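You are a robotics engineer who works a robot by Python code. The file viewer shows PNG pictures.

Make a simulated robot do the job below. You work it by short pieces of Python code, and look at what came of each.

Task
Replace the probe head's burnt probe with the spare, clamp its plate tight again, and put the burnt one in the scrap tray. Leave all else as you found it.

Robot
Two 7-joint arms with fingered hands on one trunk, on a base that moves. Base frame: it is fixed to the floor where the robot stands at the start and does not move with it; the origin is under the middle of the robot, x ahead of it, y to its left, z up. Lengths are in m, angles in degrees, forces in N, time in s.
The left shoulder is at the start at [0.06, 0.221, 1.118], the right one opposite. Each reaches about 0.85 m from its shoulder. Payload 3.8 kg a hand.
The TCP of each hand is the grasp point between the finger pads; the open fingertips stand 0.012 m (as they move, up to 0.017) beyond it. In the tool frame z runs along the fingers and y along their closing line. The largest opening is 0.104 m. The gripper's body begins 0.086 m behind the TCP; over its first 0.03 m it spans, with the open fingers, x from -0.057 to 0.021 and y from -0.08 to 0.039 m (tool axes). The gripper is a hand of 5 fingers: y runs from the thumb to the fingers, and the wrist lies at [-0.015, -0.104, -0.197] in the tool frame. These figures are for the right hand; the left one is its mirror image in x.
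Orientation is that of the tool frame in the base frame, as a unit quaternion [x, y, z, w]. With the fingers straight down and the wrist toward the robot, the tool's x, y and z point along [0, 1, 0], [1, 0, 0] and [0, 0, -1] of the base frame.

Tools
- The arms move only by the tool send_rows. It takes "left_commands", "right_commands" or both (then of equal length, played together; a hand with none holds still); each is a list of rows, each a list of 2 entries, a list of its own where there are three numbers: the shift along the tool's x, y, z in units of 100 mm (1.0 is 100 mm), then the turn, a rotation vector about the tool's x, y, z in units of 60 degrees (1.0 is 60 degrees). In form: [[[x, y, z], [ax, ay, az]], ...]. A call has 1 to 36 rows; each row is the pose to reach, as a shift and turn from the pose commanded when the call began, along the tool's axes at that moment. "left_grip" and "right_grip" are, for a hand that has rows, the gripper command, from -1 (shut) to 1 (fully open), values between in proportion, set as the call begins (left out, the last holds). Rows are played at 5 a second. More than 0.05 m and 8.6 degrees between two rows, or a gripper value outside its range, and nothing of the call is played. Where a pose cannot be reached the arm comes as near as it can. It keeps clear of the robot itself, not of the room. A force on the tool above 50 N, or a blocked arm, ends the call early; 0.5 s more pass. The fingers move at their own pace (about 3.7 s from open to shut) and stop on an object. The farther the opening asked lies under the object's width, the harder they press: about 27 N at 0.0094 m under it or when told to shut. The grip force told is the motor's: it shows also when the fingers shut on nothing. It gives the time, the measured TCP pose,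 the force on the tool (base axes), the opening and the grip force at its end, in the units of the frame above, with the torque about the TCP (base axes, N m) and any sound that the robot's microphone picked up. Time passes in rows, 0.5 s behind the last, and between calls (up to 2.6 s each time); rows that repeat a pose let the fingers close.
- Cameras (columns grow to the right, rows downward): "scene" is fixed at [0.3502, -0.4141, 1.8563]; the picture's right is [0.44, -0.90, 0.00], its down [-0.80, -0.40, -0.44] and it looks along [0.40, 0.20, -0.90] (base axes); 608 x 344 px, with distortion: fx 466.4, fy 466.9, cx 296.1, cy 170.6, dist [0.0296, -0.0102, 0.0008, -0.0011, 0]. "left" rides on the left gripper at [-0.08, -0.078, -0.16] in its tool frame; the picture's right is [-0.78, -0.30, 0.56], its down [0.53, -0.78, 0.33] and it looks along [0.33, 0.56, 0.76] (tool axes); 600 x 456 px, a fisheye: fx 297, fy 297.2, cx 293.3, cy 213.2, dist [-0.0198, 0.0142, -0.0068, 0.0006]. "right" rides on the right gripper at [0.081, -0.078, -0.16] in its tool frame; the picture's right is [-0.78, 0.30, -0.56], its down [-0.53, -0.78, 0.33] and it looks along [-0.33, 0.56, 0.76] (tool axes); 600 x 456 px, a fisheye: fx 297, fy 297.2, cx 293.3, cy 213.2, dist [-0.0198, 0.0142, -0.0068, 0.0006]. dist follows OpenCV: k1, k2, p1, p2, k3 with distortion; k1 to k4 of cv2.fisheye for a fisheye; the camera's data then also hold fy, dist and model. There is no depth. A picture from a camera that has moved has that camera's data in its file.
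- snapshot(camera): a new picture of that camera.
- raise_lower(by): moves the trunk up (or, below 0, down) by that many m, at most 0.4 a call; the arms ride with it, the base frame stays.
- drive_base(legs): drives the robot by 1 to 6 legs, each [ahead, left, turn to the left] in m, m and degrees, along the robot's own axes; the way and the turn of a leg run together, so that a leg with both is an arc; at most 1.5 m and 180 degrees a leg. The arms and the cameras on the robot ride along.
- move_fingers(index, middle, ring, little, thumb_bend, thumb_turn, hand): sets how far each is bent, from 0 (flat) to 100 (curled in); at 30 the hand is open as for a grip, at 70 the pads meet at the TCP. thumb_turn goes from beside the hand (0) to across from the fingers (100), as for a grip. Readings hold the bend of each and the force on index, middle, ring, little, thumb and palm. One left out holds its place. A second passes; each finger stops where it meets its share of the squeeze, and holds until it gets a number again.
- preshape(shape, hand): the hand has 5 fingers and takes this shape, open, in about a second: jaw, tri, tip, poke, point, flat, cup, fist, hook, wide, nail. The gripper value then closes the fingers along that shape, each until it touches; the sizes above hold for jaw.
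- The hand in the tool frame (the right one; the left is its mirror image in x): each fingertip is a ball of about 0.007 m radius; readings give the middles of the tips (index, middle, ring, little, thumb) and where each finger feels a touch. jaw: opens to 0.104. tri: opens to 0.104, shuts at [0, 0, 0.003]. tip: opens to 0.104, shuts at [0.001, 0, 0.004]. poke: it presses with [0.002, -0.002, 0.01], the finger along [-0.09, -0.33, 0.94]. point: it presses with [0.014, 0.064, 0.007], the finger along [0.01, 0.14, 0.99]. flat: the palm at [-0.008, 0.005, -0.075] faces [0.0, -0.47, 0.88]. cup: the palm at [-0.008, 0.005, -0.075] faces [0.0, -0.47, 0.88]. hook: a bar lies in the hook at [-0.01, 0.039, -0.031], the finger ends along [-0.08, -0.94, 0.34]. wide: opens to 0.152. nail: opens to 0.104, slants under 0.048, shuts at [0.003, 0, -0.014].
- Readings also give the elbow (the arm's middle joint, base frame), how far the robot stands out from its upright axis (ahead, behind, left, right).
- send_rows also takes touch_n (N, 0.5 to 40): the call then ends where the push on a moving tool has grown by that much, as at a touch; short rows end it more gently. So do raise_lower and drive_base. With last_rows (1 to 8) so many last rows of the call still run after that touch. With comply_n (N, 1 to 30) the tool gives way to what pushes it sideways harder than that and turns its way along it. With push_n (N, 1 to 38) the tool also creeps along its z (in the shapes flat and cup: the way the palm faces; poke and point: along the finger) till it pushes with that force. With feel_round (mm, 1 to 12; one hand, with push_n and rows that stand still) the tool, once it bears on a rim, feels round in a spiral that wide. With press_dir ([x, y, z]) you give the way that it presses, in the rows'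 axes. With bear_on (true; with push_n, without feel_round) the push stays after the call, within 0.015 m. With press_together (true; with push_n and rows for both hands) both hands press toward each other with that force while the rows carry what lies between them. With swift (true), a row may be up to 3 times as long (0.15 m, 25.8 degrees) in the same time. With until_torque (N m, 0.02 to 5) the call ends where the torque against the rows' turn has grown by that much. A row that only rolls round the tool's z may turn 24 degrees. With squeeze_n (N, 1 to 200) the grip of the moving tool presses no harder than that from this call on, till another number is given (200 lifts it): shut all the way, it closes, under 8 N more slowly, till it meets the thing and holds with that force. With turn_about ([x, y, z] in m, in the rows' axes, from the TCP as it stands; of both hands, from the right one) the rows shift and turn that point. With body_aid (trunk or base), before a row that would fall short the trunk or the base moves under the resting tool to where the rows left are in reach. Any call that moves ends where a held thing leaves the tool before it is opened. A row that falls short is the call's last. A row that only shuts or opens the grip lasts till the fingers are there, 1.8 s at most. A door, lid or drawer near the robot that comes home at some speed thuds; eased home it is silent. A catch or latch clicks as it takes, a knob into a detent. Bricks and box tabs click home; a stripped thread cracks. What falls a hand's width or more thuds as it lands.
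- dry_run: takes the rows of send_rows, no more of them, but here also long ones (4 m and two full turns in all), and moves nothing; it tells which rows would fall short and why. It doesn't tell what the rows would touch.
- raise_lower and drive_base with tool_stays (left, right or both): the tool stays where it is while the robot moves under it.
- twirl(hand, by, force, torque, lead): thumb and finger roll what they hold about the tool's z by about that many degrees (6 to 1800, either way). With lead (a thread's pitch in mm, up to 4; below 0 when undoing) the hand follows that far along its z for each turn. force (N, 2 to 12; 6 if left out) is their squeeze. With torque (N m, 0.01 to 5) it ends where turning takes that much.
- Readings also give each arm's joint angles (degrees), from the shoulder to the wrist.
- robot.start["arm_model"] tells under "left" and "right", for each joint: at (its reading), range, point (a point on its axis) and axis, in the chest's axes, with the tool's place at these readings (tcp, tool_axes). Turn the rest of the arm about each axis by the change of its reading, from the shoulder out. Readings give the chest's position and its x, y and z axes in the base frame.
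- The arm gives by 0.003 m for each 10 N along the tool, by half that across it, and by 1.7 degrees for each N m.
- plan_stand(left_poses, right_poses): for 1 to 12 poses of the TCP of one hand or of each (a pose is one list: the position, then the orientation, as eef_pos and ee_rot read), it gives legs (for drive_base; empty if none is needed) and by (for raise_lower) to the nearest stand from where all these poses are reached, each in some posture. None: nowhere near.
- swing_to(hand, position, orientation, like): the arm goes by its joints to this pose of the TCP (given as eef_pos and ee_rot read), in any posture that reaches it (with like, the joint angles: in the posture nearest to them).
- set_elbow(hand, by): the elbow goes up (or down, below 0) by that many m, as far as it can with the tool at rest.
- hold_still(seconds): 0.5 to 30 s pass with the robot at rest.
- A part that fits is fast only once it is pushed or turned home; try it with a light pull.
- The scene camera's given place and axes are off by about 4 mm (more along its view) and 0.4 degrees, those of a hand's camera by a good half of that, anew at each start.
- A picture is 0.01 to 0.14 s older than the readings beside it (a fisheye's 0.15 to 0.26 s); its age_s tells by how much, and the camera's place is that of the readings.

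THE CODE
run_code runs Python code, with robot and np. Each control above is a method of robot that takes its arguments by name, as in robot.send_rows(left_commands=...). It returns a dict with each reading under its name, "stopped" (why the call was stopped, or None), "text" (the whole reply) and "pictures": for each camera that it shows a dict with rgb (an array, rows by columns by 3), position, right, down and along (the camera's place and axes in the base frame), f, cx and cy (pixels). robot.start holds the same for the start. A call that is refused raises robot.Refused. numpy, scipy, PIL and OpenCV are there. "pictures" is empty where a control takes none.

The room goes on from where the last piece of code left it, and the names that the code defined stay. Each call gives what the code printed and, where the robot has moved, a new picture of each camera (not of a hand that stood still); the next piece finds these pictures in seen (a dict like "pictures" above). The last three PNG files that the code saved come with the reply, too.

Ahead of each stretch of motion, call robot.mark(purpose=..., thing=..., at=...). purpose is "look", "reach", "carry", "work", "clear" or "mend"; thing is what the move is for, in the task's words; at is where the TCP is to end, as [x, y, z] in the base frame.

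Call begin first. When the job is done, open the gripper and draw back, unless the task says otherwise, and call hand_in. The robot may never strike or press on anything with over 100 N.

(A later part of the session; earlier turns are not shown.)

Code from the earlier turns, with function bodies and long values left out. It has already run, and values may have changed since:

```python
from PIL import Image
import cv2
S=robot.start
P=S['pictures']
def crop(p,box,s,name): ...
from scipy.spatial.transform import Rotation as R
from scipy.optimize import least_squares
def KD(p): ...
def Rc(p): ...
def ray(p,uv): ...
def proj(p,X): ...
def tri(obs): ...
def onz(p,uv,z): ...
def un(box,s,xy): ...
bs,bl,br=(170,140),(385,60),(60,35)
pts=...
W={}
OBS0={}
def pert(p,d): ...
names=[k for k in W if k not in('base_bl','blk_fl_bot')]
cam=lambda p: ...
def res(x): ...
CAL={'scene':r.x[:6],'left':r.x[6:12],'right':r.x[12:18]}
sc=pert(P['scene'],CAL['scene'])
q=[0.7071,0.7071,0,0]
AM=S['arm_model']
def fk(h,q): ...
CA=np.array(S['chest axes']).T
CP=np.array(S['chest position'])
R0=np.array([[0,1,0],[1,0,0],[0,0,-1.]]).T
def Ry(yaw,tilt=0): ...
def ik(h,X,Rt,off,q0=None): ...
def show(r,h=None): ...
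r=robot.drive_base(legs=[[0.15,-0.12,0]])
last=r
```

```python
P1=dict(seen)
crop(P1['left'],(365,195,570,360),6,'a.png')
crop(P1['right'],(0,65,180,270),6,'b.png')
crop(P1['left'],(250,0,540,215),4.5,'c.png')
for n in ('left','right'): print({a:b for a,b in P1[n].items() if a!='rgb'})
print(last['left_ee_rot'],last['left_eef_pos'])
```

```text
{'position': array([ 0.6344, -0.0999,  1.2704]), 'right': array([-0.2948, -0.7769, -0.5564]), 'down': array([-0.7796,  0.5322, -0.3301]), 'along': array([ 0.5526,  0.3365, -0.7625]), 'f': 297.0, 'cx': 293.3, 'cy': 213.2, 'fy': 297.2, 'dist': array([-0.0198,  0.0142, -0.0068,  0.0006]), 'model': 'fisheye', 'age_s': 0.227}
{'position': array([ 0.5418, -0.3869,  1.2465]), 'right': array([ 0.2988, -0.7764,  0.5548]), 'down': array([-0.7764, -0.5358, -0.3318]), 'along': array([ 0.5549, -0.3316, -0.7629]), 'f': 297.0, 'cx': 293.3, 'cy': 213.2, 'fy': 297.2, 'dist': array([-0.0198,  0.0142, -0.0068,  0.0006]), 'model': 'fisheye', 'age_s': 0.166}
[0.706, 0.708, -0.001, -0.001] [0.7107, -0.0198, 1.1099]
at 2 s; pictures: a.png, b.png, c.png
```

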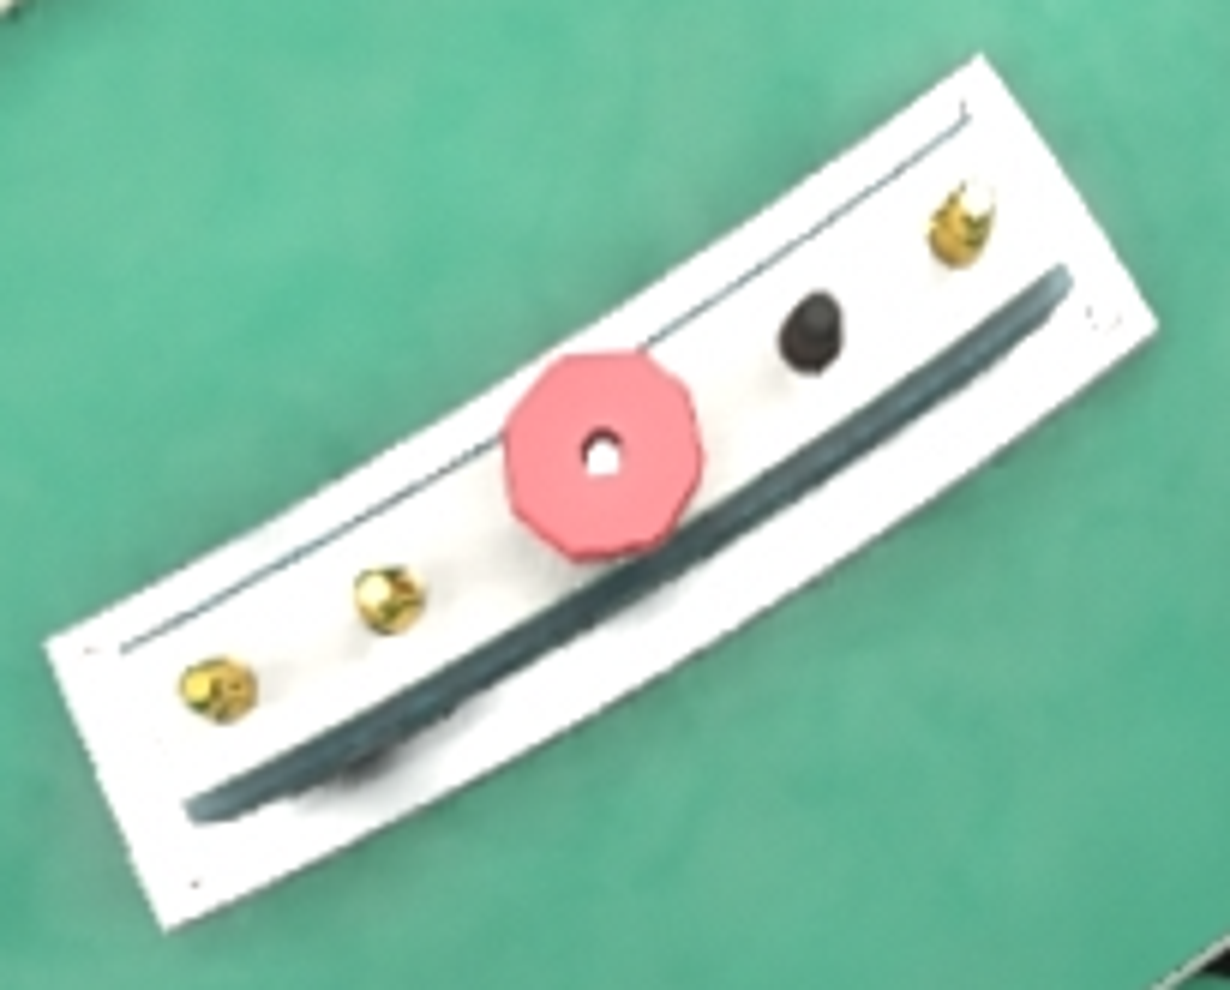

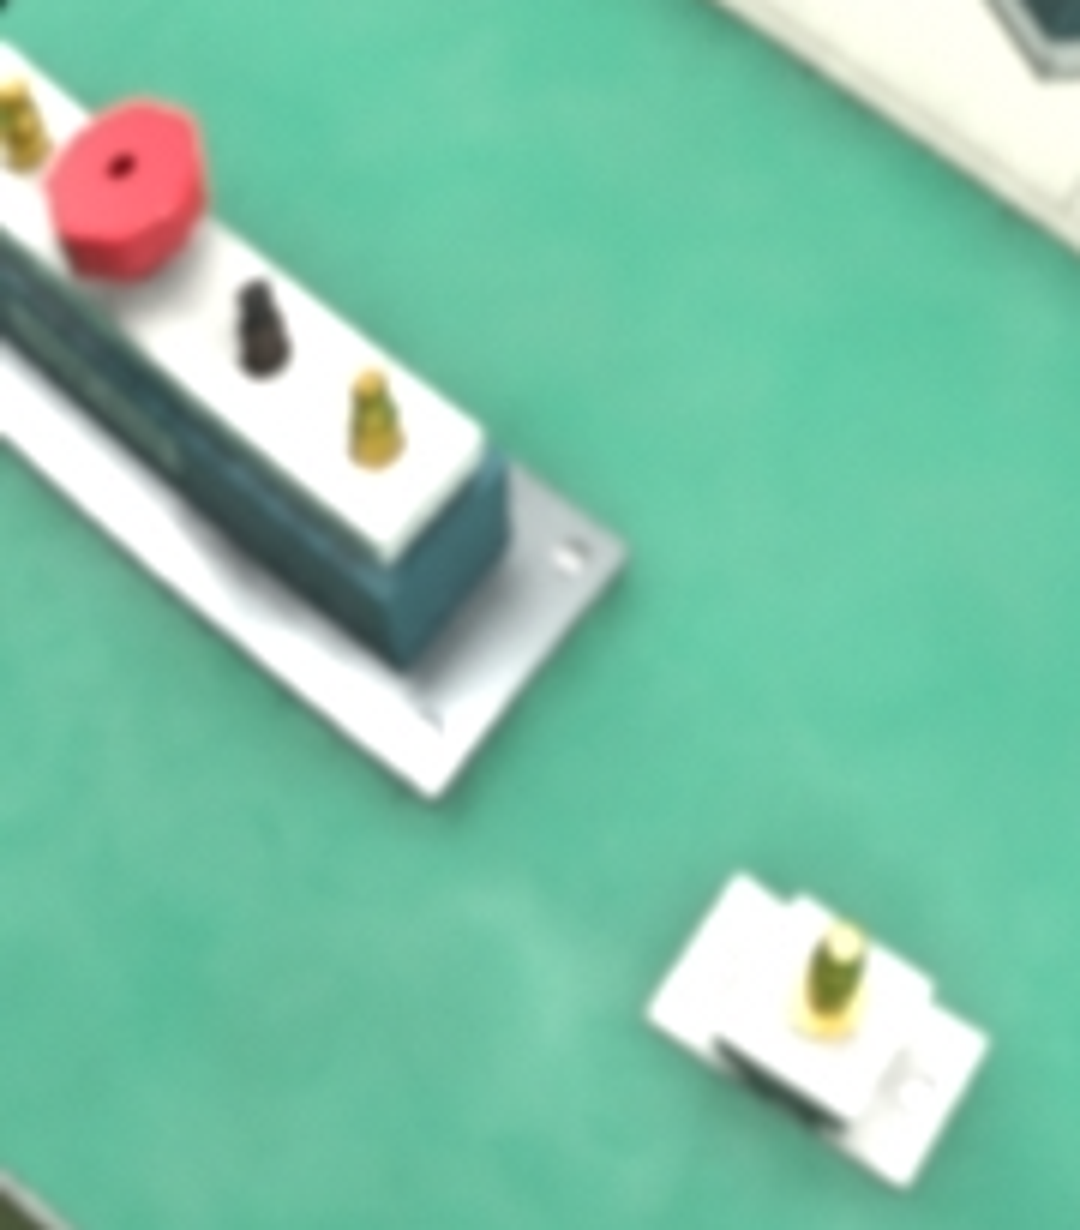

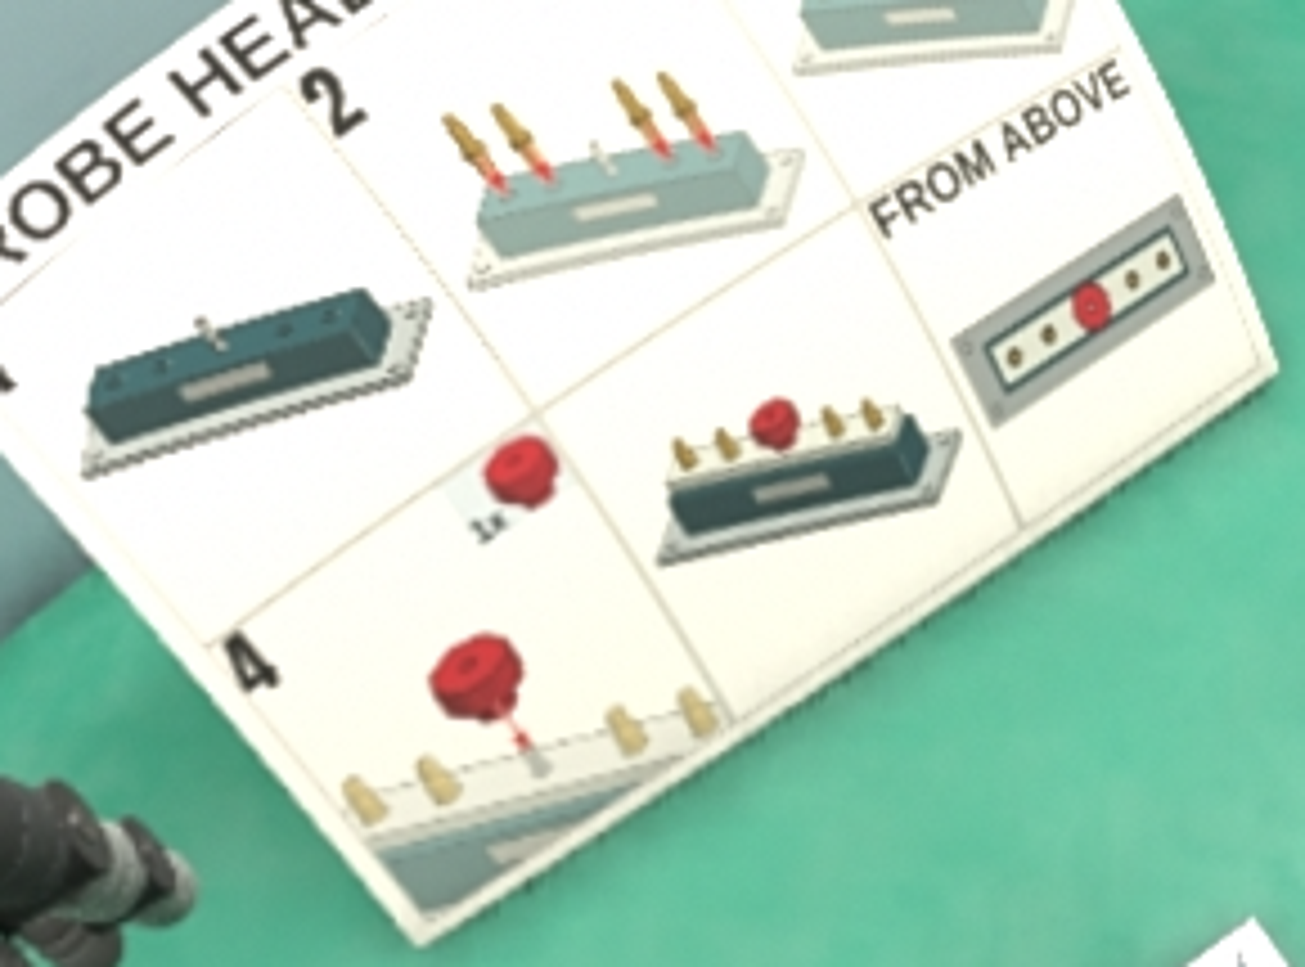

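```python
PAR0=dict(cx=.682,cy=-.114,yaw=0,znut=.937,zpt=.931,zpl=.908,zb=.857,a1=.05,a2=.088,plx=.017,ply=.106,bx=.039,by=.134,hx=.652,hy=-.353,hyaw=0,hsx=.02,hsy=.035,zh=.855,zsp=.916,zcol=.88,zblk=.897,kx=.021,ky=.11,zstud=.92)
def model(m):
    def H(x,y,z): c,s=np.cos(m['yaw']),np.sin(m['yaw']); return np.array([m['cx']+c*x-s*y,m['cy']+s*x+c*y,z])
    def G(x,y,z): c,s=np.cos(m['hyaw']),np.sin(m['hyaw']); return np.array([m['hx']+c*x-s*y,m['hy']+s*x+c*y,z])
    d={'nut':H(0,0,m['znut']),'stud':H(0,0,m['zstud']),'sp_top':G(0,0,m['zsp']),'sp_collar':G(0,0,m['zcol'])}
    for i,a in enumerate([m['a2'],m['a1'],-m['a1'],-m['a2']]):
        d[f'p{i+1}top']=H(0,a,m['zpt']); d[f'p{i+1}hole']=H(0,a,m['zpl']); d[f'p{i+1}sock']=H(0,a,m['zblk'])
    for n,(sx,sy) in dict(fl=(-1,1),fr=(-1,-1),br=(1,-1),bl=(1,1)).items():
        d['plate_'+n]=H(sx*m['plx'],sy*m['ply'],m['zpl']);d['base_'+n]=H(sx*m['bx'],sy*m['by'],m['zb']);d['h_'+n]=G(sx*m['hsx'],sy*m['hsy'],m['zh'])
        d['blk_'+n+'_bot']=H(sx*m['kx'],sy*m['ky'],m['zb']);d['blk_'+n]=H(sx*m['kx'],sy*m['ky'],m['zblk'])
    return d
VIEWS=[]
for i,(n,bb) in enumerate((('scene',bs),('left',bl),('right',br))):
    VIEWS.append((n,P[n],{k:un(bb,6,v[i]) for k,v in pts.items() if v[i] and not(n=='scene' and k in('base_bl','blk_fl_bot'))}))
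def addview(n,p,box,s,d): VIEWS.append((n,p,{k:un(box,s,v) for k,v in d.items()}))
addview('left',P1['left'],(365,195),6,dict(nut=(603,449),p1top=(201,687),p2top=(375,591),p3top=(821,310),p4top=(976,198),base_bl=(43,642),base_fl=(166,934),base_br=(980,51),base_fr=(1160,326)))
addview('right',P1['right'],(0,65),6,dict(nut=(121,165),p3top=(256,293),p4top=(370,382),plate_fr=(386,552),plate_br=(486,433),base_fr=(433,801),base_br=(629,548),blk_fr_bot=(402,671),sp_top=(843,942),sp_collar=(829,1006),h_fl=(646,1013),h_bl=(741,871),h_br=(990,1041),h_fr=(905,1189)))
def BA(verbose=True):
    global M,CAL,VD,PT
    keys=list(PAR0);n=len(keys);ci={'scene':0,'left':1,'right':2}
    x0=np.r_[[PAR0[k] for k in keys],np.zeros(18+6*len(VIEWS))]
    def res(x,rep=False):
        pt=model(dict(zip(keys,x[:n])));c=x[n:n+18].reshape(3,6);v=x[n+18:].reshape(-1,6)
        r=[(x[:n]-x0[:n])/0.05,c[0]/np.r_[.003,.003,.006,[.005]*3],c[1]/np.r_[.0015,.0015,.003,[.003]*3],c[2]/np.r_[.0015,.0015,.003,[.003]*3]]
        for j,(nm,p,o) in enumerate(VIEWS):
            r.append(v[j]/(np.r_[[.0008]*3,[.002]*3]*(0.01 if nm=='scene' else 1)))
            e=proj(pert(p,c[ci[nm]]+v[j]),np.array([pt[k] for k in o]))-np.array(list(o.values()))
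            if rep: print(j,nm,'rms',np.sqrt((e**2).mean()).round(2),'worst',list(o)[np.abs(e).max(1).argmax()],np.abs(e).max().round(2),v[j])
            r.append(e.ravel()/0.4)
        for f in EXTRA: r.append(np.atleast_1d(f(dict(zip(keys,x[:n])),pt,c)))
        return np.concatenate(r)
    r=least_squares(res,x0,x_scale=1e-3)
    M=dict(zip(keys,r.x[:n]));CAL={k:r.x[n+6*i:n+6*i+6] for k,i in ci.items()};VD=r.x[n+18:].reshape(-1,6);PT=model(M)
    if verbose:
        res(r.x,True); sd=np.sqrt(np.diag(np.linalg.inv(r.jac.T@r.jac)))
        print(' '.join(f'{k}={M[k]:.4f}({sd[i]*1000:.1f})' for i,k in enumerate(keys))); print(CAL)
EXTRA=[]
BA()
q=pert(P1['left'],CAL['left']+VD[3])
for xy in [(560,355),(637,350),(692,398),(703,465),(660,535),(580,552),(517,505),(504,425)]:
    X=onz(q,un((365,195),6,xy),M['znut'])-PT['nut']; print(np.hypot(*X[:2]).round(4),np.degrees(np.arctan2(X[1],X[0])).round(0))
```

```text
0 scene rms 0.23 worst plate_fl 0.53 [ 0. -0. -0. -0.  0.  0.]
1 left rms 0.34 worst blk_fr_bot 1.05 [ 0.0008 -0.     -0.0001  0.0013  0.0002 -0.0009]
2 right rms 0.27 worst blk_fl_bot 0.65 [ 0.0003  0.0004  0.0004 -0.0015  0.0007  0.001 ]
3 left rms 0.15 worst base_br 0.31 [-0.0006  0.0005  0.0001 -0.0001 -0.0002  0.001 ]
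4 right rms 0.37 worst sp_collar 1.05 [-0.0003 -0.0007 -0.0003  0.0013 -0.0004 -0.0001]
cx=0.6858(1.8) cy=-0.1165(1.3) yaw=-0.0057(2.3) znut=0.9340(2.6) zpt=0.9279(2.6) zpl=0.9046(2.7) zb=0.8534(2.9) a1=0.0501(0.3) a2=0.0886(0.4) plx=0.0174(0.2) ply=0.1066(0.5) bx=0.0393(0.3) by=0.1345(0.6) hx=0.6540(1.8) hy=-0.3568(1.5) hyaw=-0.0152(5.2) hsx=0.0201(0.2) hsy=0.0354(0.3) zh=0.8516(3.0) zsp=0.9133(2.8) zcol=0.8748(2.9) zblk=0.8970(50.0) kx=0.0204(0.4) ky=0.1095(0.6) zstud=0.9200(50.0)
{'scene': array([ 0.004 , -0.0004, -0.01  , -0.0008,  0.0086,  0.0009]), 'left': array([0.0005, 0.0015, 0.001 , 0.0027, 0.0002, 0.0002]), 'right': array([ 0.0001, -0.0011,  0.0003, -0.0006,  0.0005,  0.0019])}
0.0197 -5.0
0.0194 -51.0
0.0194 -93.0
0.0198 -130.0
0.0195 -174.0
0.0189 139.0
0.0187 91.0
0.0196 45.0
at 2 s; pictures: none, as the robot has not moved
```

```python
from scipy.spatial.transform import Slerp
def meas(r,h): return np.array(r[h+'_eef_pos'],float),R.from_quat(r[h+'_ee_rot']).as_matrix()
CMD={h:(meas(last,h)[0],R0.copy()) for h in('left','right')}
LOG=[]
def path(h,wps,step=0.035,astep=7.0,n=None,blend=0.03,start=None):
    p0,Rm=start or CMD[h]
    Ps=[p0]+[np.array(w[0],float) for w in wps]; Rs=[Rm]
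    for w in wps: Rs.append(Rs[-1] if w[1] is None else w[1])
    L=[max(np.linalg.norm(Ps[i+1]-Ps[i]),np.degrees(R.from_matrix(Rs[i].T@Rs[i+1]).magnitude())/astep*step,1e-6) for i in range(len(wps))]
    s=np.r_[0,np.cumsum(L)]; sl=Slerp(s,R.from_matrix(Rs)); Ps=np.array(Ps)
    lin=lambda t:np.array([np.interp(t,s,Ps[:,k]) for k in range(3)])
    def pos(t):
        for i in range(1,len(s)-1):
            b=min(blend,L[i-1]/2,L[i]/2)
            if abs(t-s[i])<b:
                u=(t-s[i]+b)/(2*b); return (1-u)**2*lin(s[i]-b)+2*u*(1-u)*Ps[i]+u*u*lin(s[i]+b)
        return lin(t)
    n=n or max(2,int(np.ceil(s[-1]/step*1.34)))
    u=np.arange(1,n+1)/n; a=0.25; v=1/(1-a)
    e=np.where(u<a,v*u*u/(2*a),np.where(u>1-a,1-v*(1-u)**2/(2*a),v*(u-a/2)))
    return [(pos(t),sl(min(t,s[-1])).as_matrix()) for t in e*s[-1]]
def torows(h,poses):
    p0,Rm=CMD[h]
    return [[(Rm.T@(p-p0)*10).tolist(),(np.degrees(R.from_matrix(Rm.T@Q).as_rotvec())/60).tolist()] for p,Q in poses]
def gv(w): return float(np.clip(w/0.104*2-1,-1,1))
def send(h,poses,grip=None,quiet=False,**kw):
    global last
    a={h+'_commands':torows(h,poses)}
    if grip is not None: a[h+'_grip']=grip
    r=robot.send_rows(**a,**kw); last=r
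    CMD[h]=poses[-1]
    p,Q=meas(r,h); LOG.append((h,CMD[h],(p,Q),r))
    if not quiet: show(r,h)
    print('meas-cmd mm',((p-CMD[h][0])*1000).round(1),'deg',np.degrees(R.from_matrix(Q@CMD[h][1].T).as_rotvec()).round(2))
    return r
def dry(h,poses): print(robot.dry_run(**{h+'_commands':torows(h,poses)})['text'])
NUT=PT['nut'].copy()
pp=path('left',[([NUT[0],NUT[1],1.0],Ry(-22.5)),([NUT[0],NUT[1],0.958],None)])
dry('left',pp+[(np.r_[NUT[:2],0.90],Ry(-22.5))])
robot.mark(purpose='reach',thing='clamp nut of the probe head',at=[NUT[0],NUT[1],0.929])
r=robot.preshape(shape='tip',hand='left'); show(r,'left')
```

```text
every row is in reach
left fingertips at the last pose, as now bent (base frame): [[0.737, -0.143, 0.898], [0.744, -0.128, 0.897], [0.751, -0.112, 0.901], [0.754, -0.097, 0.92], [0.631, -0.093, 0.899]]
stopped: None
clock: 3.2
left_eef_pos: [0.7104, -0.0192, 1.1114]
left_ee_rot: [0.706, 0.708, 0.0, 0.0]
left_contact_force: [-0.6, 0.5, -0.1]
left_ft_torque: [0.0, 0.03, 0.0]
left_width: 0.0978
left_grip_force: 0.1
left_shape: tip
left_bend: [31.0, 92.0, 93.0, 92.0, 30.0, 97.0]
left_finger forces: [0.0, 0.0, 0.0, 0.0, 0.0, 0.1]
left_fingertips: [[-0.0002, 0.0583, 0.0016], [0.0092, -0.0018, -0.045], [0.0251, -0.0067, -0.0523], [0.0366, -0.0095, -0.0557], [-0.0004, -0.0589, 0.0018]]
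left_joint angles: [85.1, 20.6, -37.0, 97.9, 40.8, -115.1, 42.1]
left_elbow: [0.4843, 0.1852, 1.0678]
robot x, y, heading: [0.1512, -0.1216, -0.0]
chest position: [0.1697, -0.121, 1.1251]
at 3 s; pictures: scene, left
```

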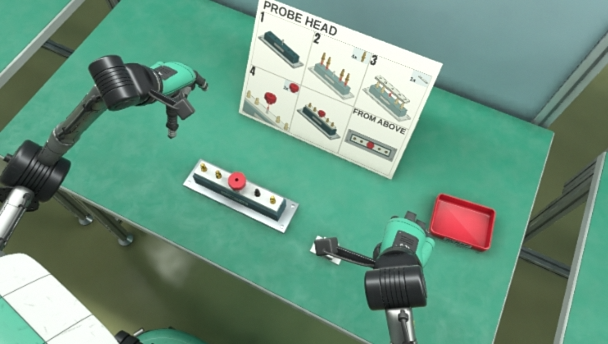

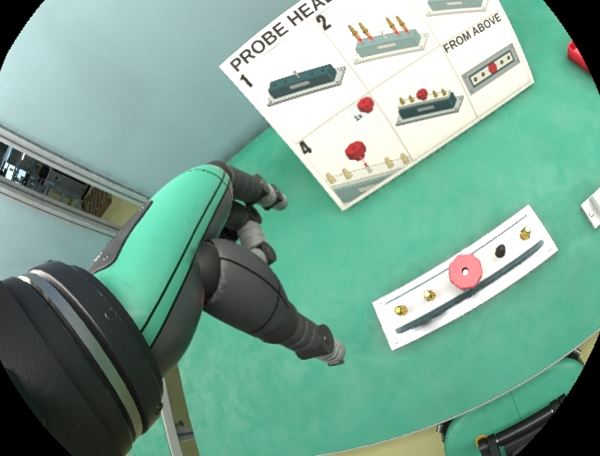

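```python
CMD['left']=(np.array([0.7105,-0.0195,1.1108]),R.from_quat([0.706,0.708,-0.0005,-0.0005]).as_matrix())
pp=path('left',[([NUT[0],NUT[1],1.0],Ry(-22.5)),([NUT[0],NUT[1],0.956],None)])
r=send('left',pp,grip=gv(0.054))
def ov(p,X,box,s,name,labels=None):
    im=np.array(Image.fromarray(p['rgb']).crop(box).resize((int((box[2]-box[0])*s),int((box[3]-box[1])*s)),Image.BICUBIC))
    for uv in proj(p,X):
        x,y=((uv-box[:2]+0.5)*s).round().astype(int); cv2.drawMarker(im,(int(x),int(y)),(0,0,255),cv2.MARKER_CROSS,9,1)
    Image.fromarray(im).save(name)
def tips(r,h):
    p,Q=meas(r,h); return p+np.array(r[h+'_fingertips'])@Q.T
```

```text
stopped: None
clock: 7.5
left_eef_pos: [0.6861, -0.1142, 0.9533]
left_ee_rot: [0.831, 0.556, 0.0, -0.001]
left_contact_force: [-0.6, -0.1, 0.2]
left_ft_torque: [0.0, 0.01, 0.0]
left_width: 0.0549
left_grip_force: 0.1
left_shape: tip
left_bend: [49.0, 93.0, 95.0, 96.0, 48.0, 100.0]
left_finger forces: [0.0, 0.0, 0.1, 0.0, 0.0, 0.1]
left_fingertips: [[-0.0006, 0.034, 0.0038], [0.0092, -0.0038, -0.0474], [0.0242, -0.0073, -0.0547], [0.0359, -0.008, -0.0616], [-0.0002, -0.0353, 0.0033]]
left_joint angles: [73.3, 25.3, -54.7, 106.3, 45.3, -89.9, 39.7]
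left_elbow: [0.4582, 0.2035, 1.0095]
left joints allow a turn about the tool's z of: [130.0, -150.0]
robot x, y, heading: [0.1512, -0.1217, -0.0]
chest position: [0.1697, -0.1209, 1.1253]
meas-cmd mm [ 0.3  2.3 -2.7] deg [0.1  0.06 0.07]
at 8 s; pictures: scene, left
```

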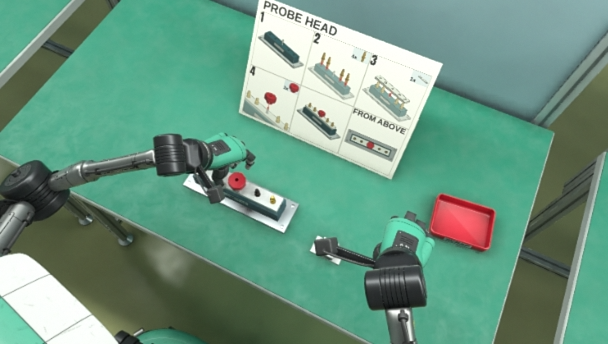

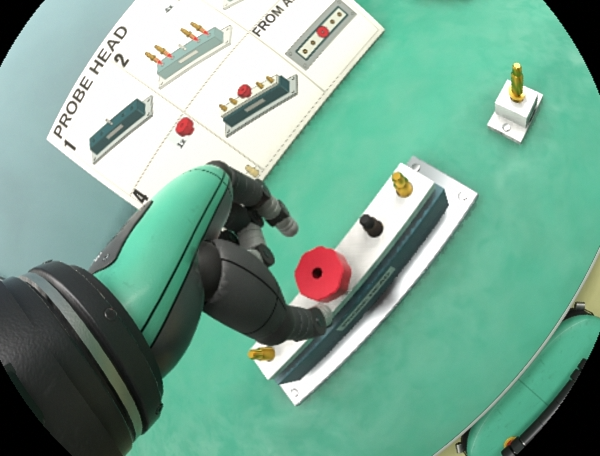

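```python
P2=dict(seen)
print(P2['left']['position'], (P2['left']['position']-meas(last,'left')[0])@meas(last,'left')[1])
ov(pert(P2['left'],CAL['left']),np.vstack([[PT[k] for k in PT if 'sock' not in k and k!='stud'],tips(last,'left')]),(190,130,450,370),5,'a.png')
crop(P2['left'],(250,200,400,340),8,'b.png')
```

```text
[ 0.5835 -0.16    1.1147] [-0.0813 -0.0776 -0.1614]
at 8 s; pictures: a.png, b.png
```

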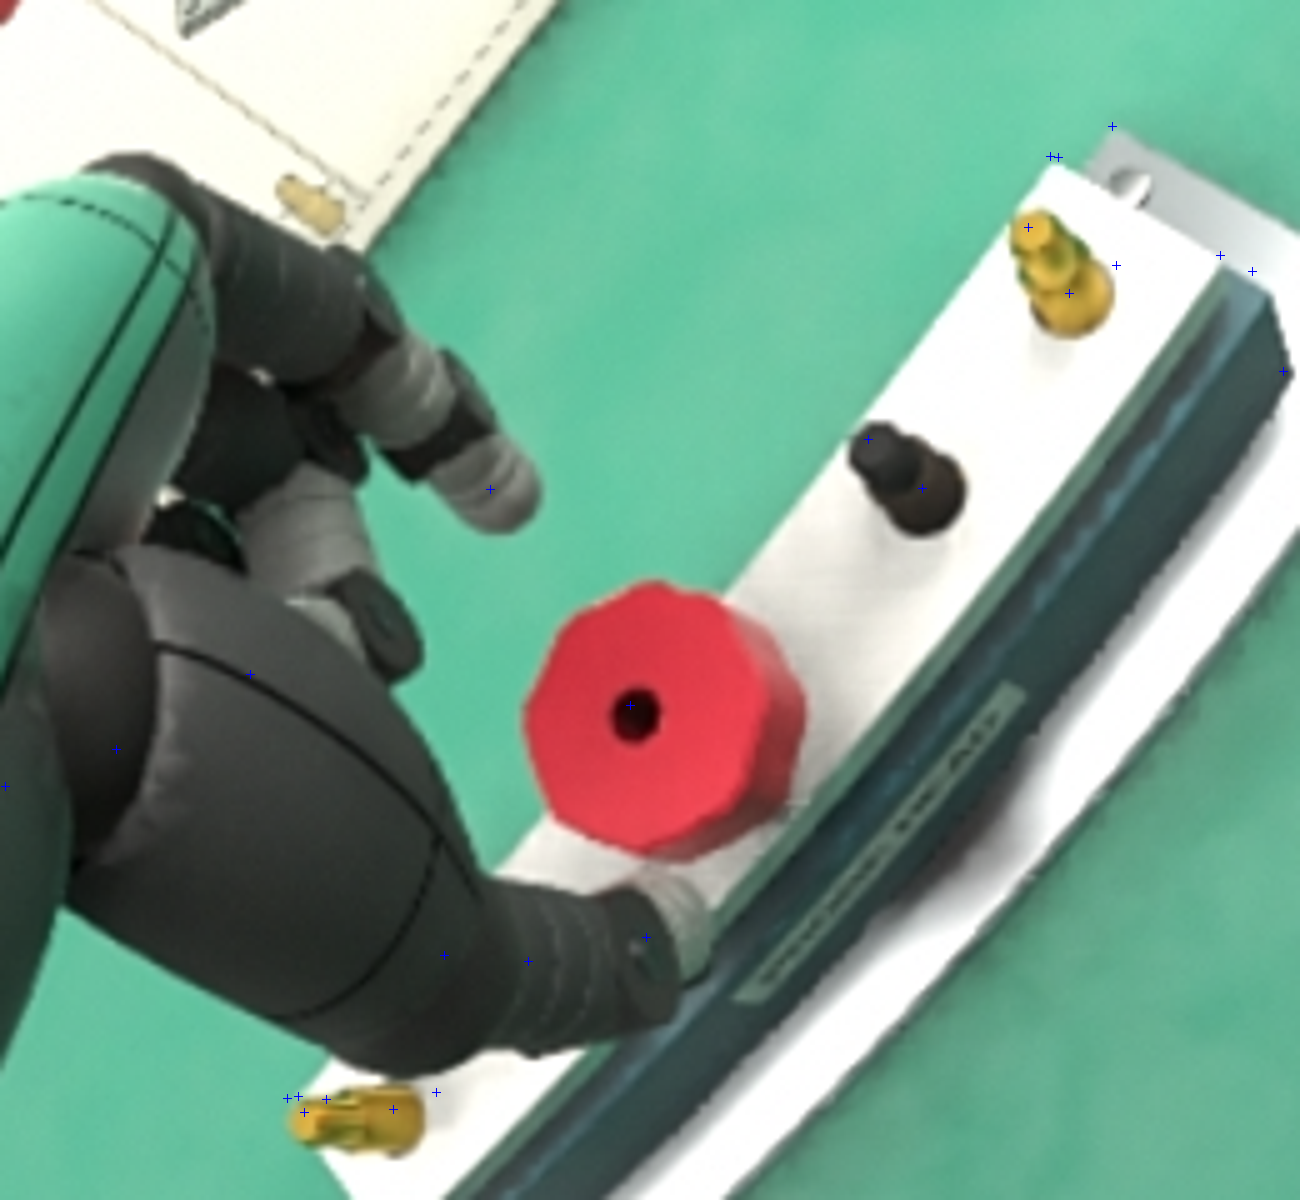

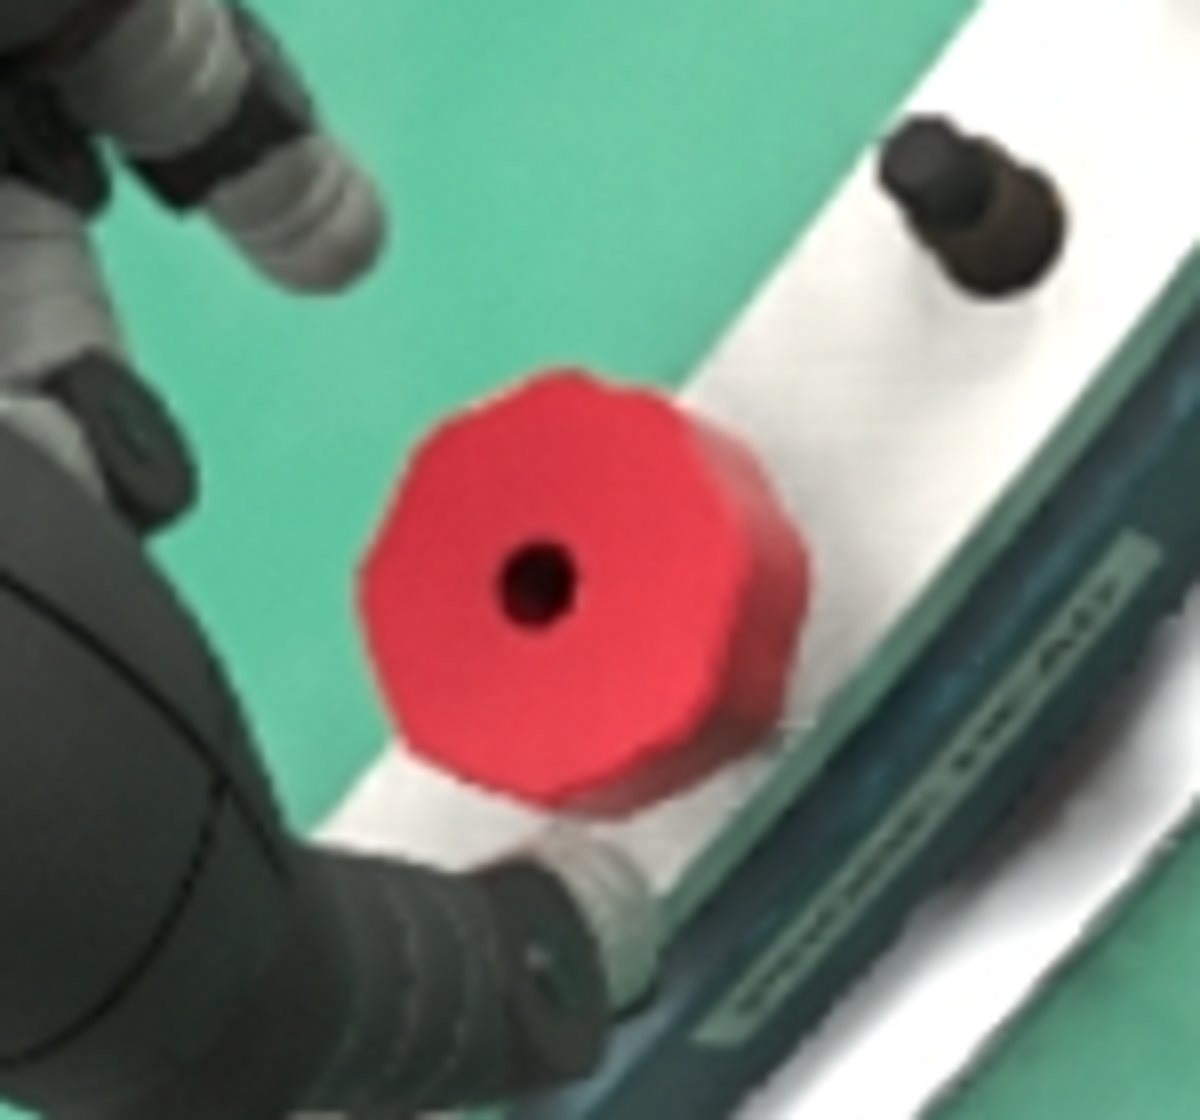

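```python
crop(P2['left'],(350,145,490,255),9,'a.png')
crop(P2['left'],(475,55,560,150),12,'b.png')
crop(P2['left'],(240,330,330,415),12,'c.png')
```

```text
at 8 s; pictures: a.png, b.png, c.png
```

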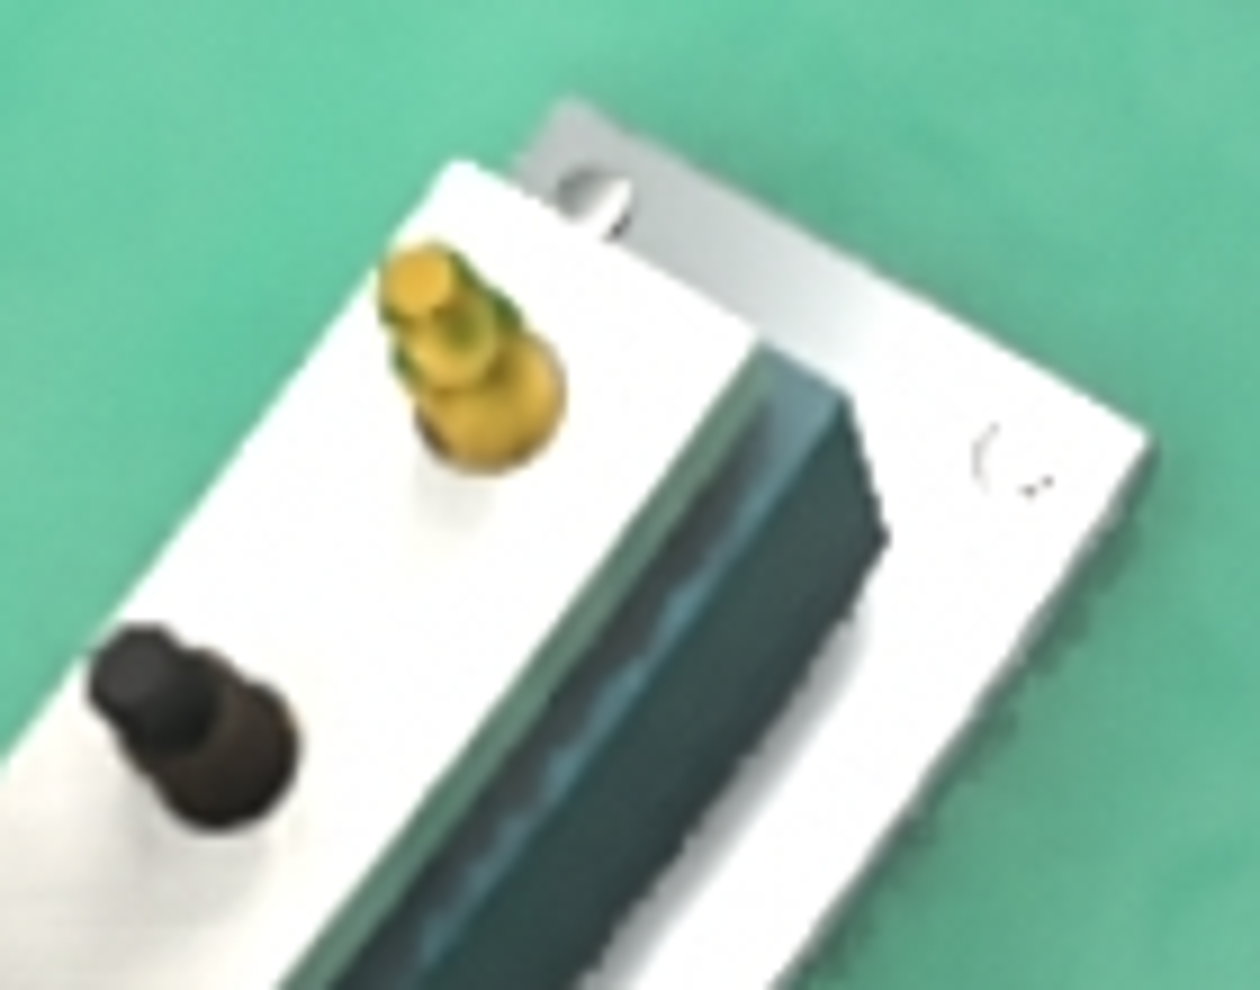

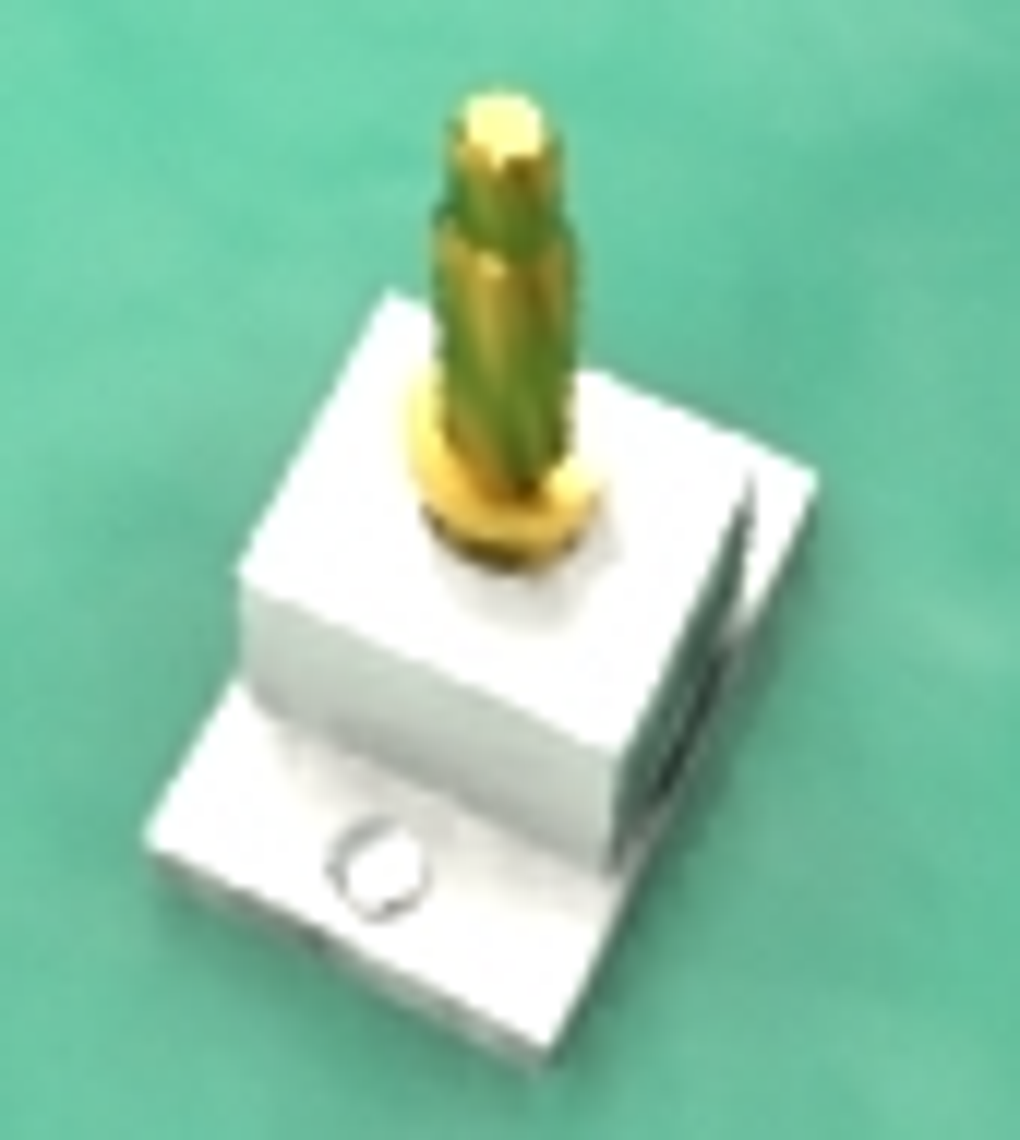

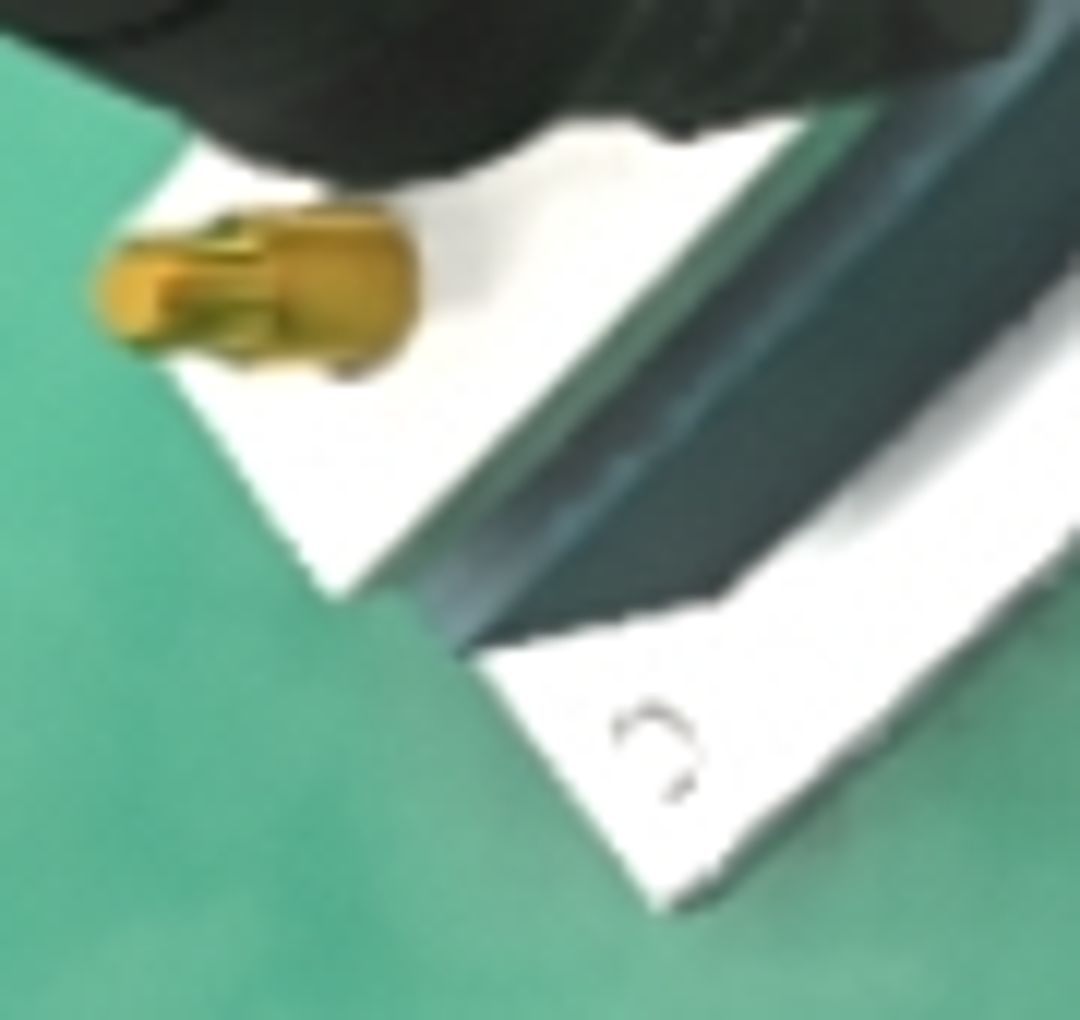

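```python
def multi(*groups):
    o={}
    for box,s,d in groups: o.update({k:un(box,s,v) for k,v in d.items()})
    return o
VIEWS.append(('left',P2['left'],multi(((350,145),9,dict(p4top=(420,281),p3top=(132,666),p4hole=(490,402),p3hole=(224,754),plate_br=(457,156),plate_fr=(764,334),blk_fr=(845,391),blk_fr_bot=(890,540),base_br=(565,89),base_fr=(1150,434))),
 ((475,55),12,dict(sp_top=(504,122),sp_collar=(506,450),h_bl=(142,838),h_fl=(546,1050),h_fr=(819,475))),
 ((240,330),12,dict(p1top=(135,293),plate_fl=(336,603),blk_fl=(455,655),blk_fl_bot=(720,598),base_fl=(660,912))),
 ((250,200),8,dict(nut=(538,586))))))
def camtool(p,r,h):
    t,Q=meas(r,h); return Q.T@(p['position']-t), Q.T@Rc(p)
CT={'left':[camtool(P['left'],S,'left'),camtool(P2['left'],last,'left')],'right':[camtool(P['right'],S,'right')]}
for h in CT:
    for a,b in CT[h]: print(h,a,b.T.ravel())
def toolcam(h):
    q=dict(P[h]); 
    q['position']=np.array([-0.080,-0.078,-0.160]) if h=='left' else np.array([0.081,-0.078,-0.160])
    q['right'],q['down'],q['along']=R.from_matrix([b for a,b in CT[h]]).mean().as_matrix().T; return q
TIPOBS=[('left',np.array([-0.0006,0.034,0.0038]),un((250,200),8,(313,222)))]
EXTRA=[lambda m,pt,c:np.concatenate([(proj(pert(toolcam(h),c[1 if h=='left' else 2]),X)[0]-uv)/1.2 for h,X,uv in TIPOBS])]
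BA()
q=pert(P2['left'],CAL['left']+VD[5])
def intool(q,h,X):
    tc=pert(toolcam(h),CAL[h]); return tc['position']+Rc(tc)@(Rc(q).T@(X-q['position']))
print('nut in tool',intool(q,'left',PT['nut']), 'base offset',Ry(-22.5)@intool(q,'left',PT['nut']))
print(proj(pert(toolcam('left'),CAL['left']),TIPOBS[0][1]),TIPOBS[0][2])
def circ(c,r,n=16): a=np.arange(n)*2*np.pi/n; return np.array(c)+r*np.c_[np.cos(a),np.sin(a),0*a]
ov(q,np.vstack([circ(PT['nut'],0.0195,8),circ(PT['nut']-[0,0,.016],0.0195,8),circ(PT['nut'],0.0035,8),circ(PT['p3hole'],0.006),circ(PT['p4hole'],0.006),circ(PT['p4top'],0.004,8),PT['plate_fr']-[0,0,.006]]),(280,160,450,320),7,'a.png')
ov(q,np.vstack([circ(PT['sp_collar'],0.008),circ(PT['sp_top']-[0,0,.012],0.005),circ(PT['sp_top'],0.004)]),(475,55,560,150),12,'b.png')
```

```text
left [-0.0794 -0.0764 -0.1589] [-0.7751 -0.2952  0.5586  0.5353 -0.7765  0.3324  0.3356  0.5567  0.7599]
left [-0.0813 -0.0776 -0.1614] [-0.7767 -0.2949  0.5567  0.5334 -0.7778  0.3323  0.335   0.5551  0.7614]
right [ 0.0814 -0.0791 -0.1582] [-0.7745  0.2969 -0.5585 -0.5366 -0.776   0.3316 -0.3349  0.5565  0.7603]
0 scene rms 0.24 worst h_bl 0.52 [ 0. -0. -0. -0.  0.  0.]
1 left rms 0.35 worst h_fl 0.74 [ 0.0007  0.0001 -0.0003  0.0011  0.0008 -0.0018]
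2 right rms 0.3 worst base_fr 0.76 [ 0.0004  0.0004  0.0003 -0.0015  0.0007  0.0011]
3 left rms 0.16 worst base_br 0.44 [-0.0005  0.0008 -0.0002 -0.0005  0.0001  0.0007]
4 right rms 0.45 worst sp_collar 1.29 [-0.0004 -0.0008 -0.0003  0.0012 -0.0008 -0.0004]
5 left rms 0.24 worst sp_collar 0.7 [-0.0001 -0.0003  0.0006 -0.0001  0.0001  0.002 ]
cx=0.6854(1.5) cy=-0.1164(0.9) yaw=-0.0066(2.1) znut=0.9343(2.2) zpt=0.9287(2.2) zpl=0.9053(2.2) zb=0.8548(2.4) a1=0.0500(0.2) a2=0.0884(0.3) plx=0.0173(0.2) ply=0.1063(0.4) bx=0.0391(0.2) by=0.1342(0.5) hx=0.6536(1.5) hy=-0.3563(1.1) hyaw=-0.0146(4.3) hsx=0.0200(0.2) hsy=0.0353(0.2) zh=0.8525(2.4) zsp=0.9146(2.3) zcol=0.8770(2.4) zblk=0.8914(2.3) kx=0.0212(0.2) ky=0.1096(0.4) zstud=0.9200(50.0)
{'scene': array([ 0.0038, -0.0004, -0.0088, -0.0009,  0.0083,  0.0015]), 'left': array([-0.0002,  0.0007,  0.0016,  0.0022,  0.0019,  0.002 ]), 'right': array([ 0.0001, -0.0015,  0.0001, -0.0008, -0.    ,  0.0016])}
nut in tool [-0.0011 -0.0005  0.02  ] base offset [-0.0009 -0.0008 -0.02  ]
[[288.4348 226.6398]] [288.625 227.25 ]
at 8 s; pictures: a.png, b.png
```

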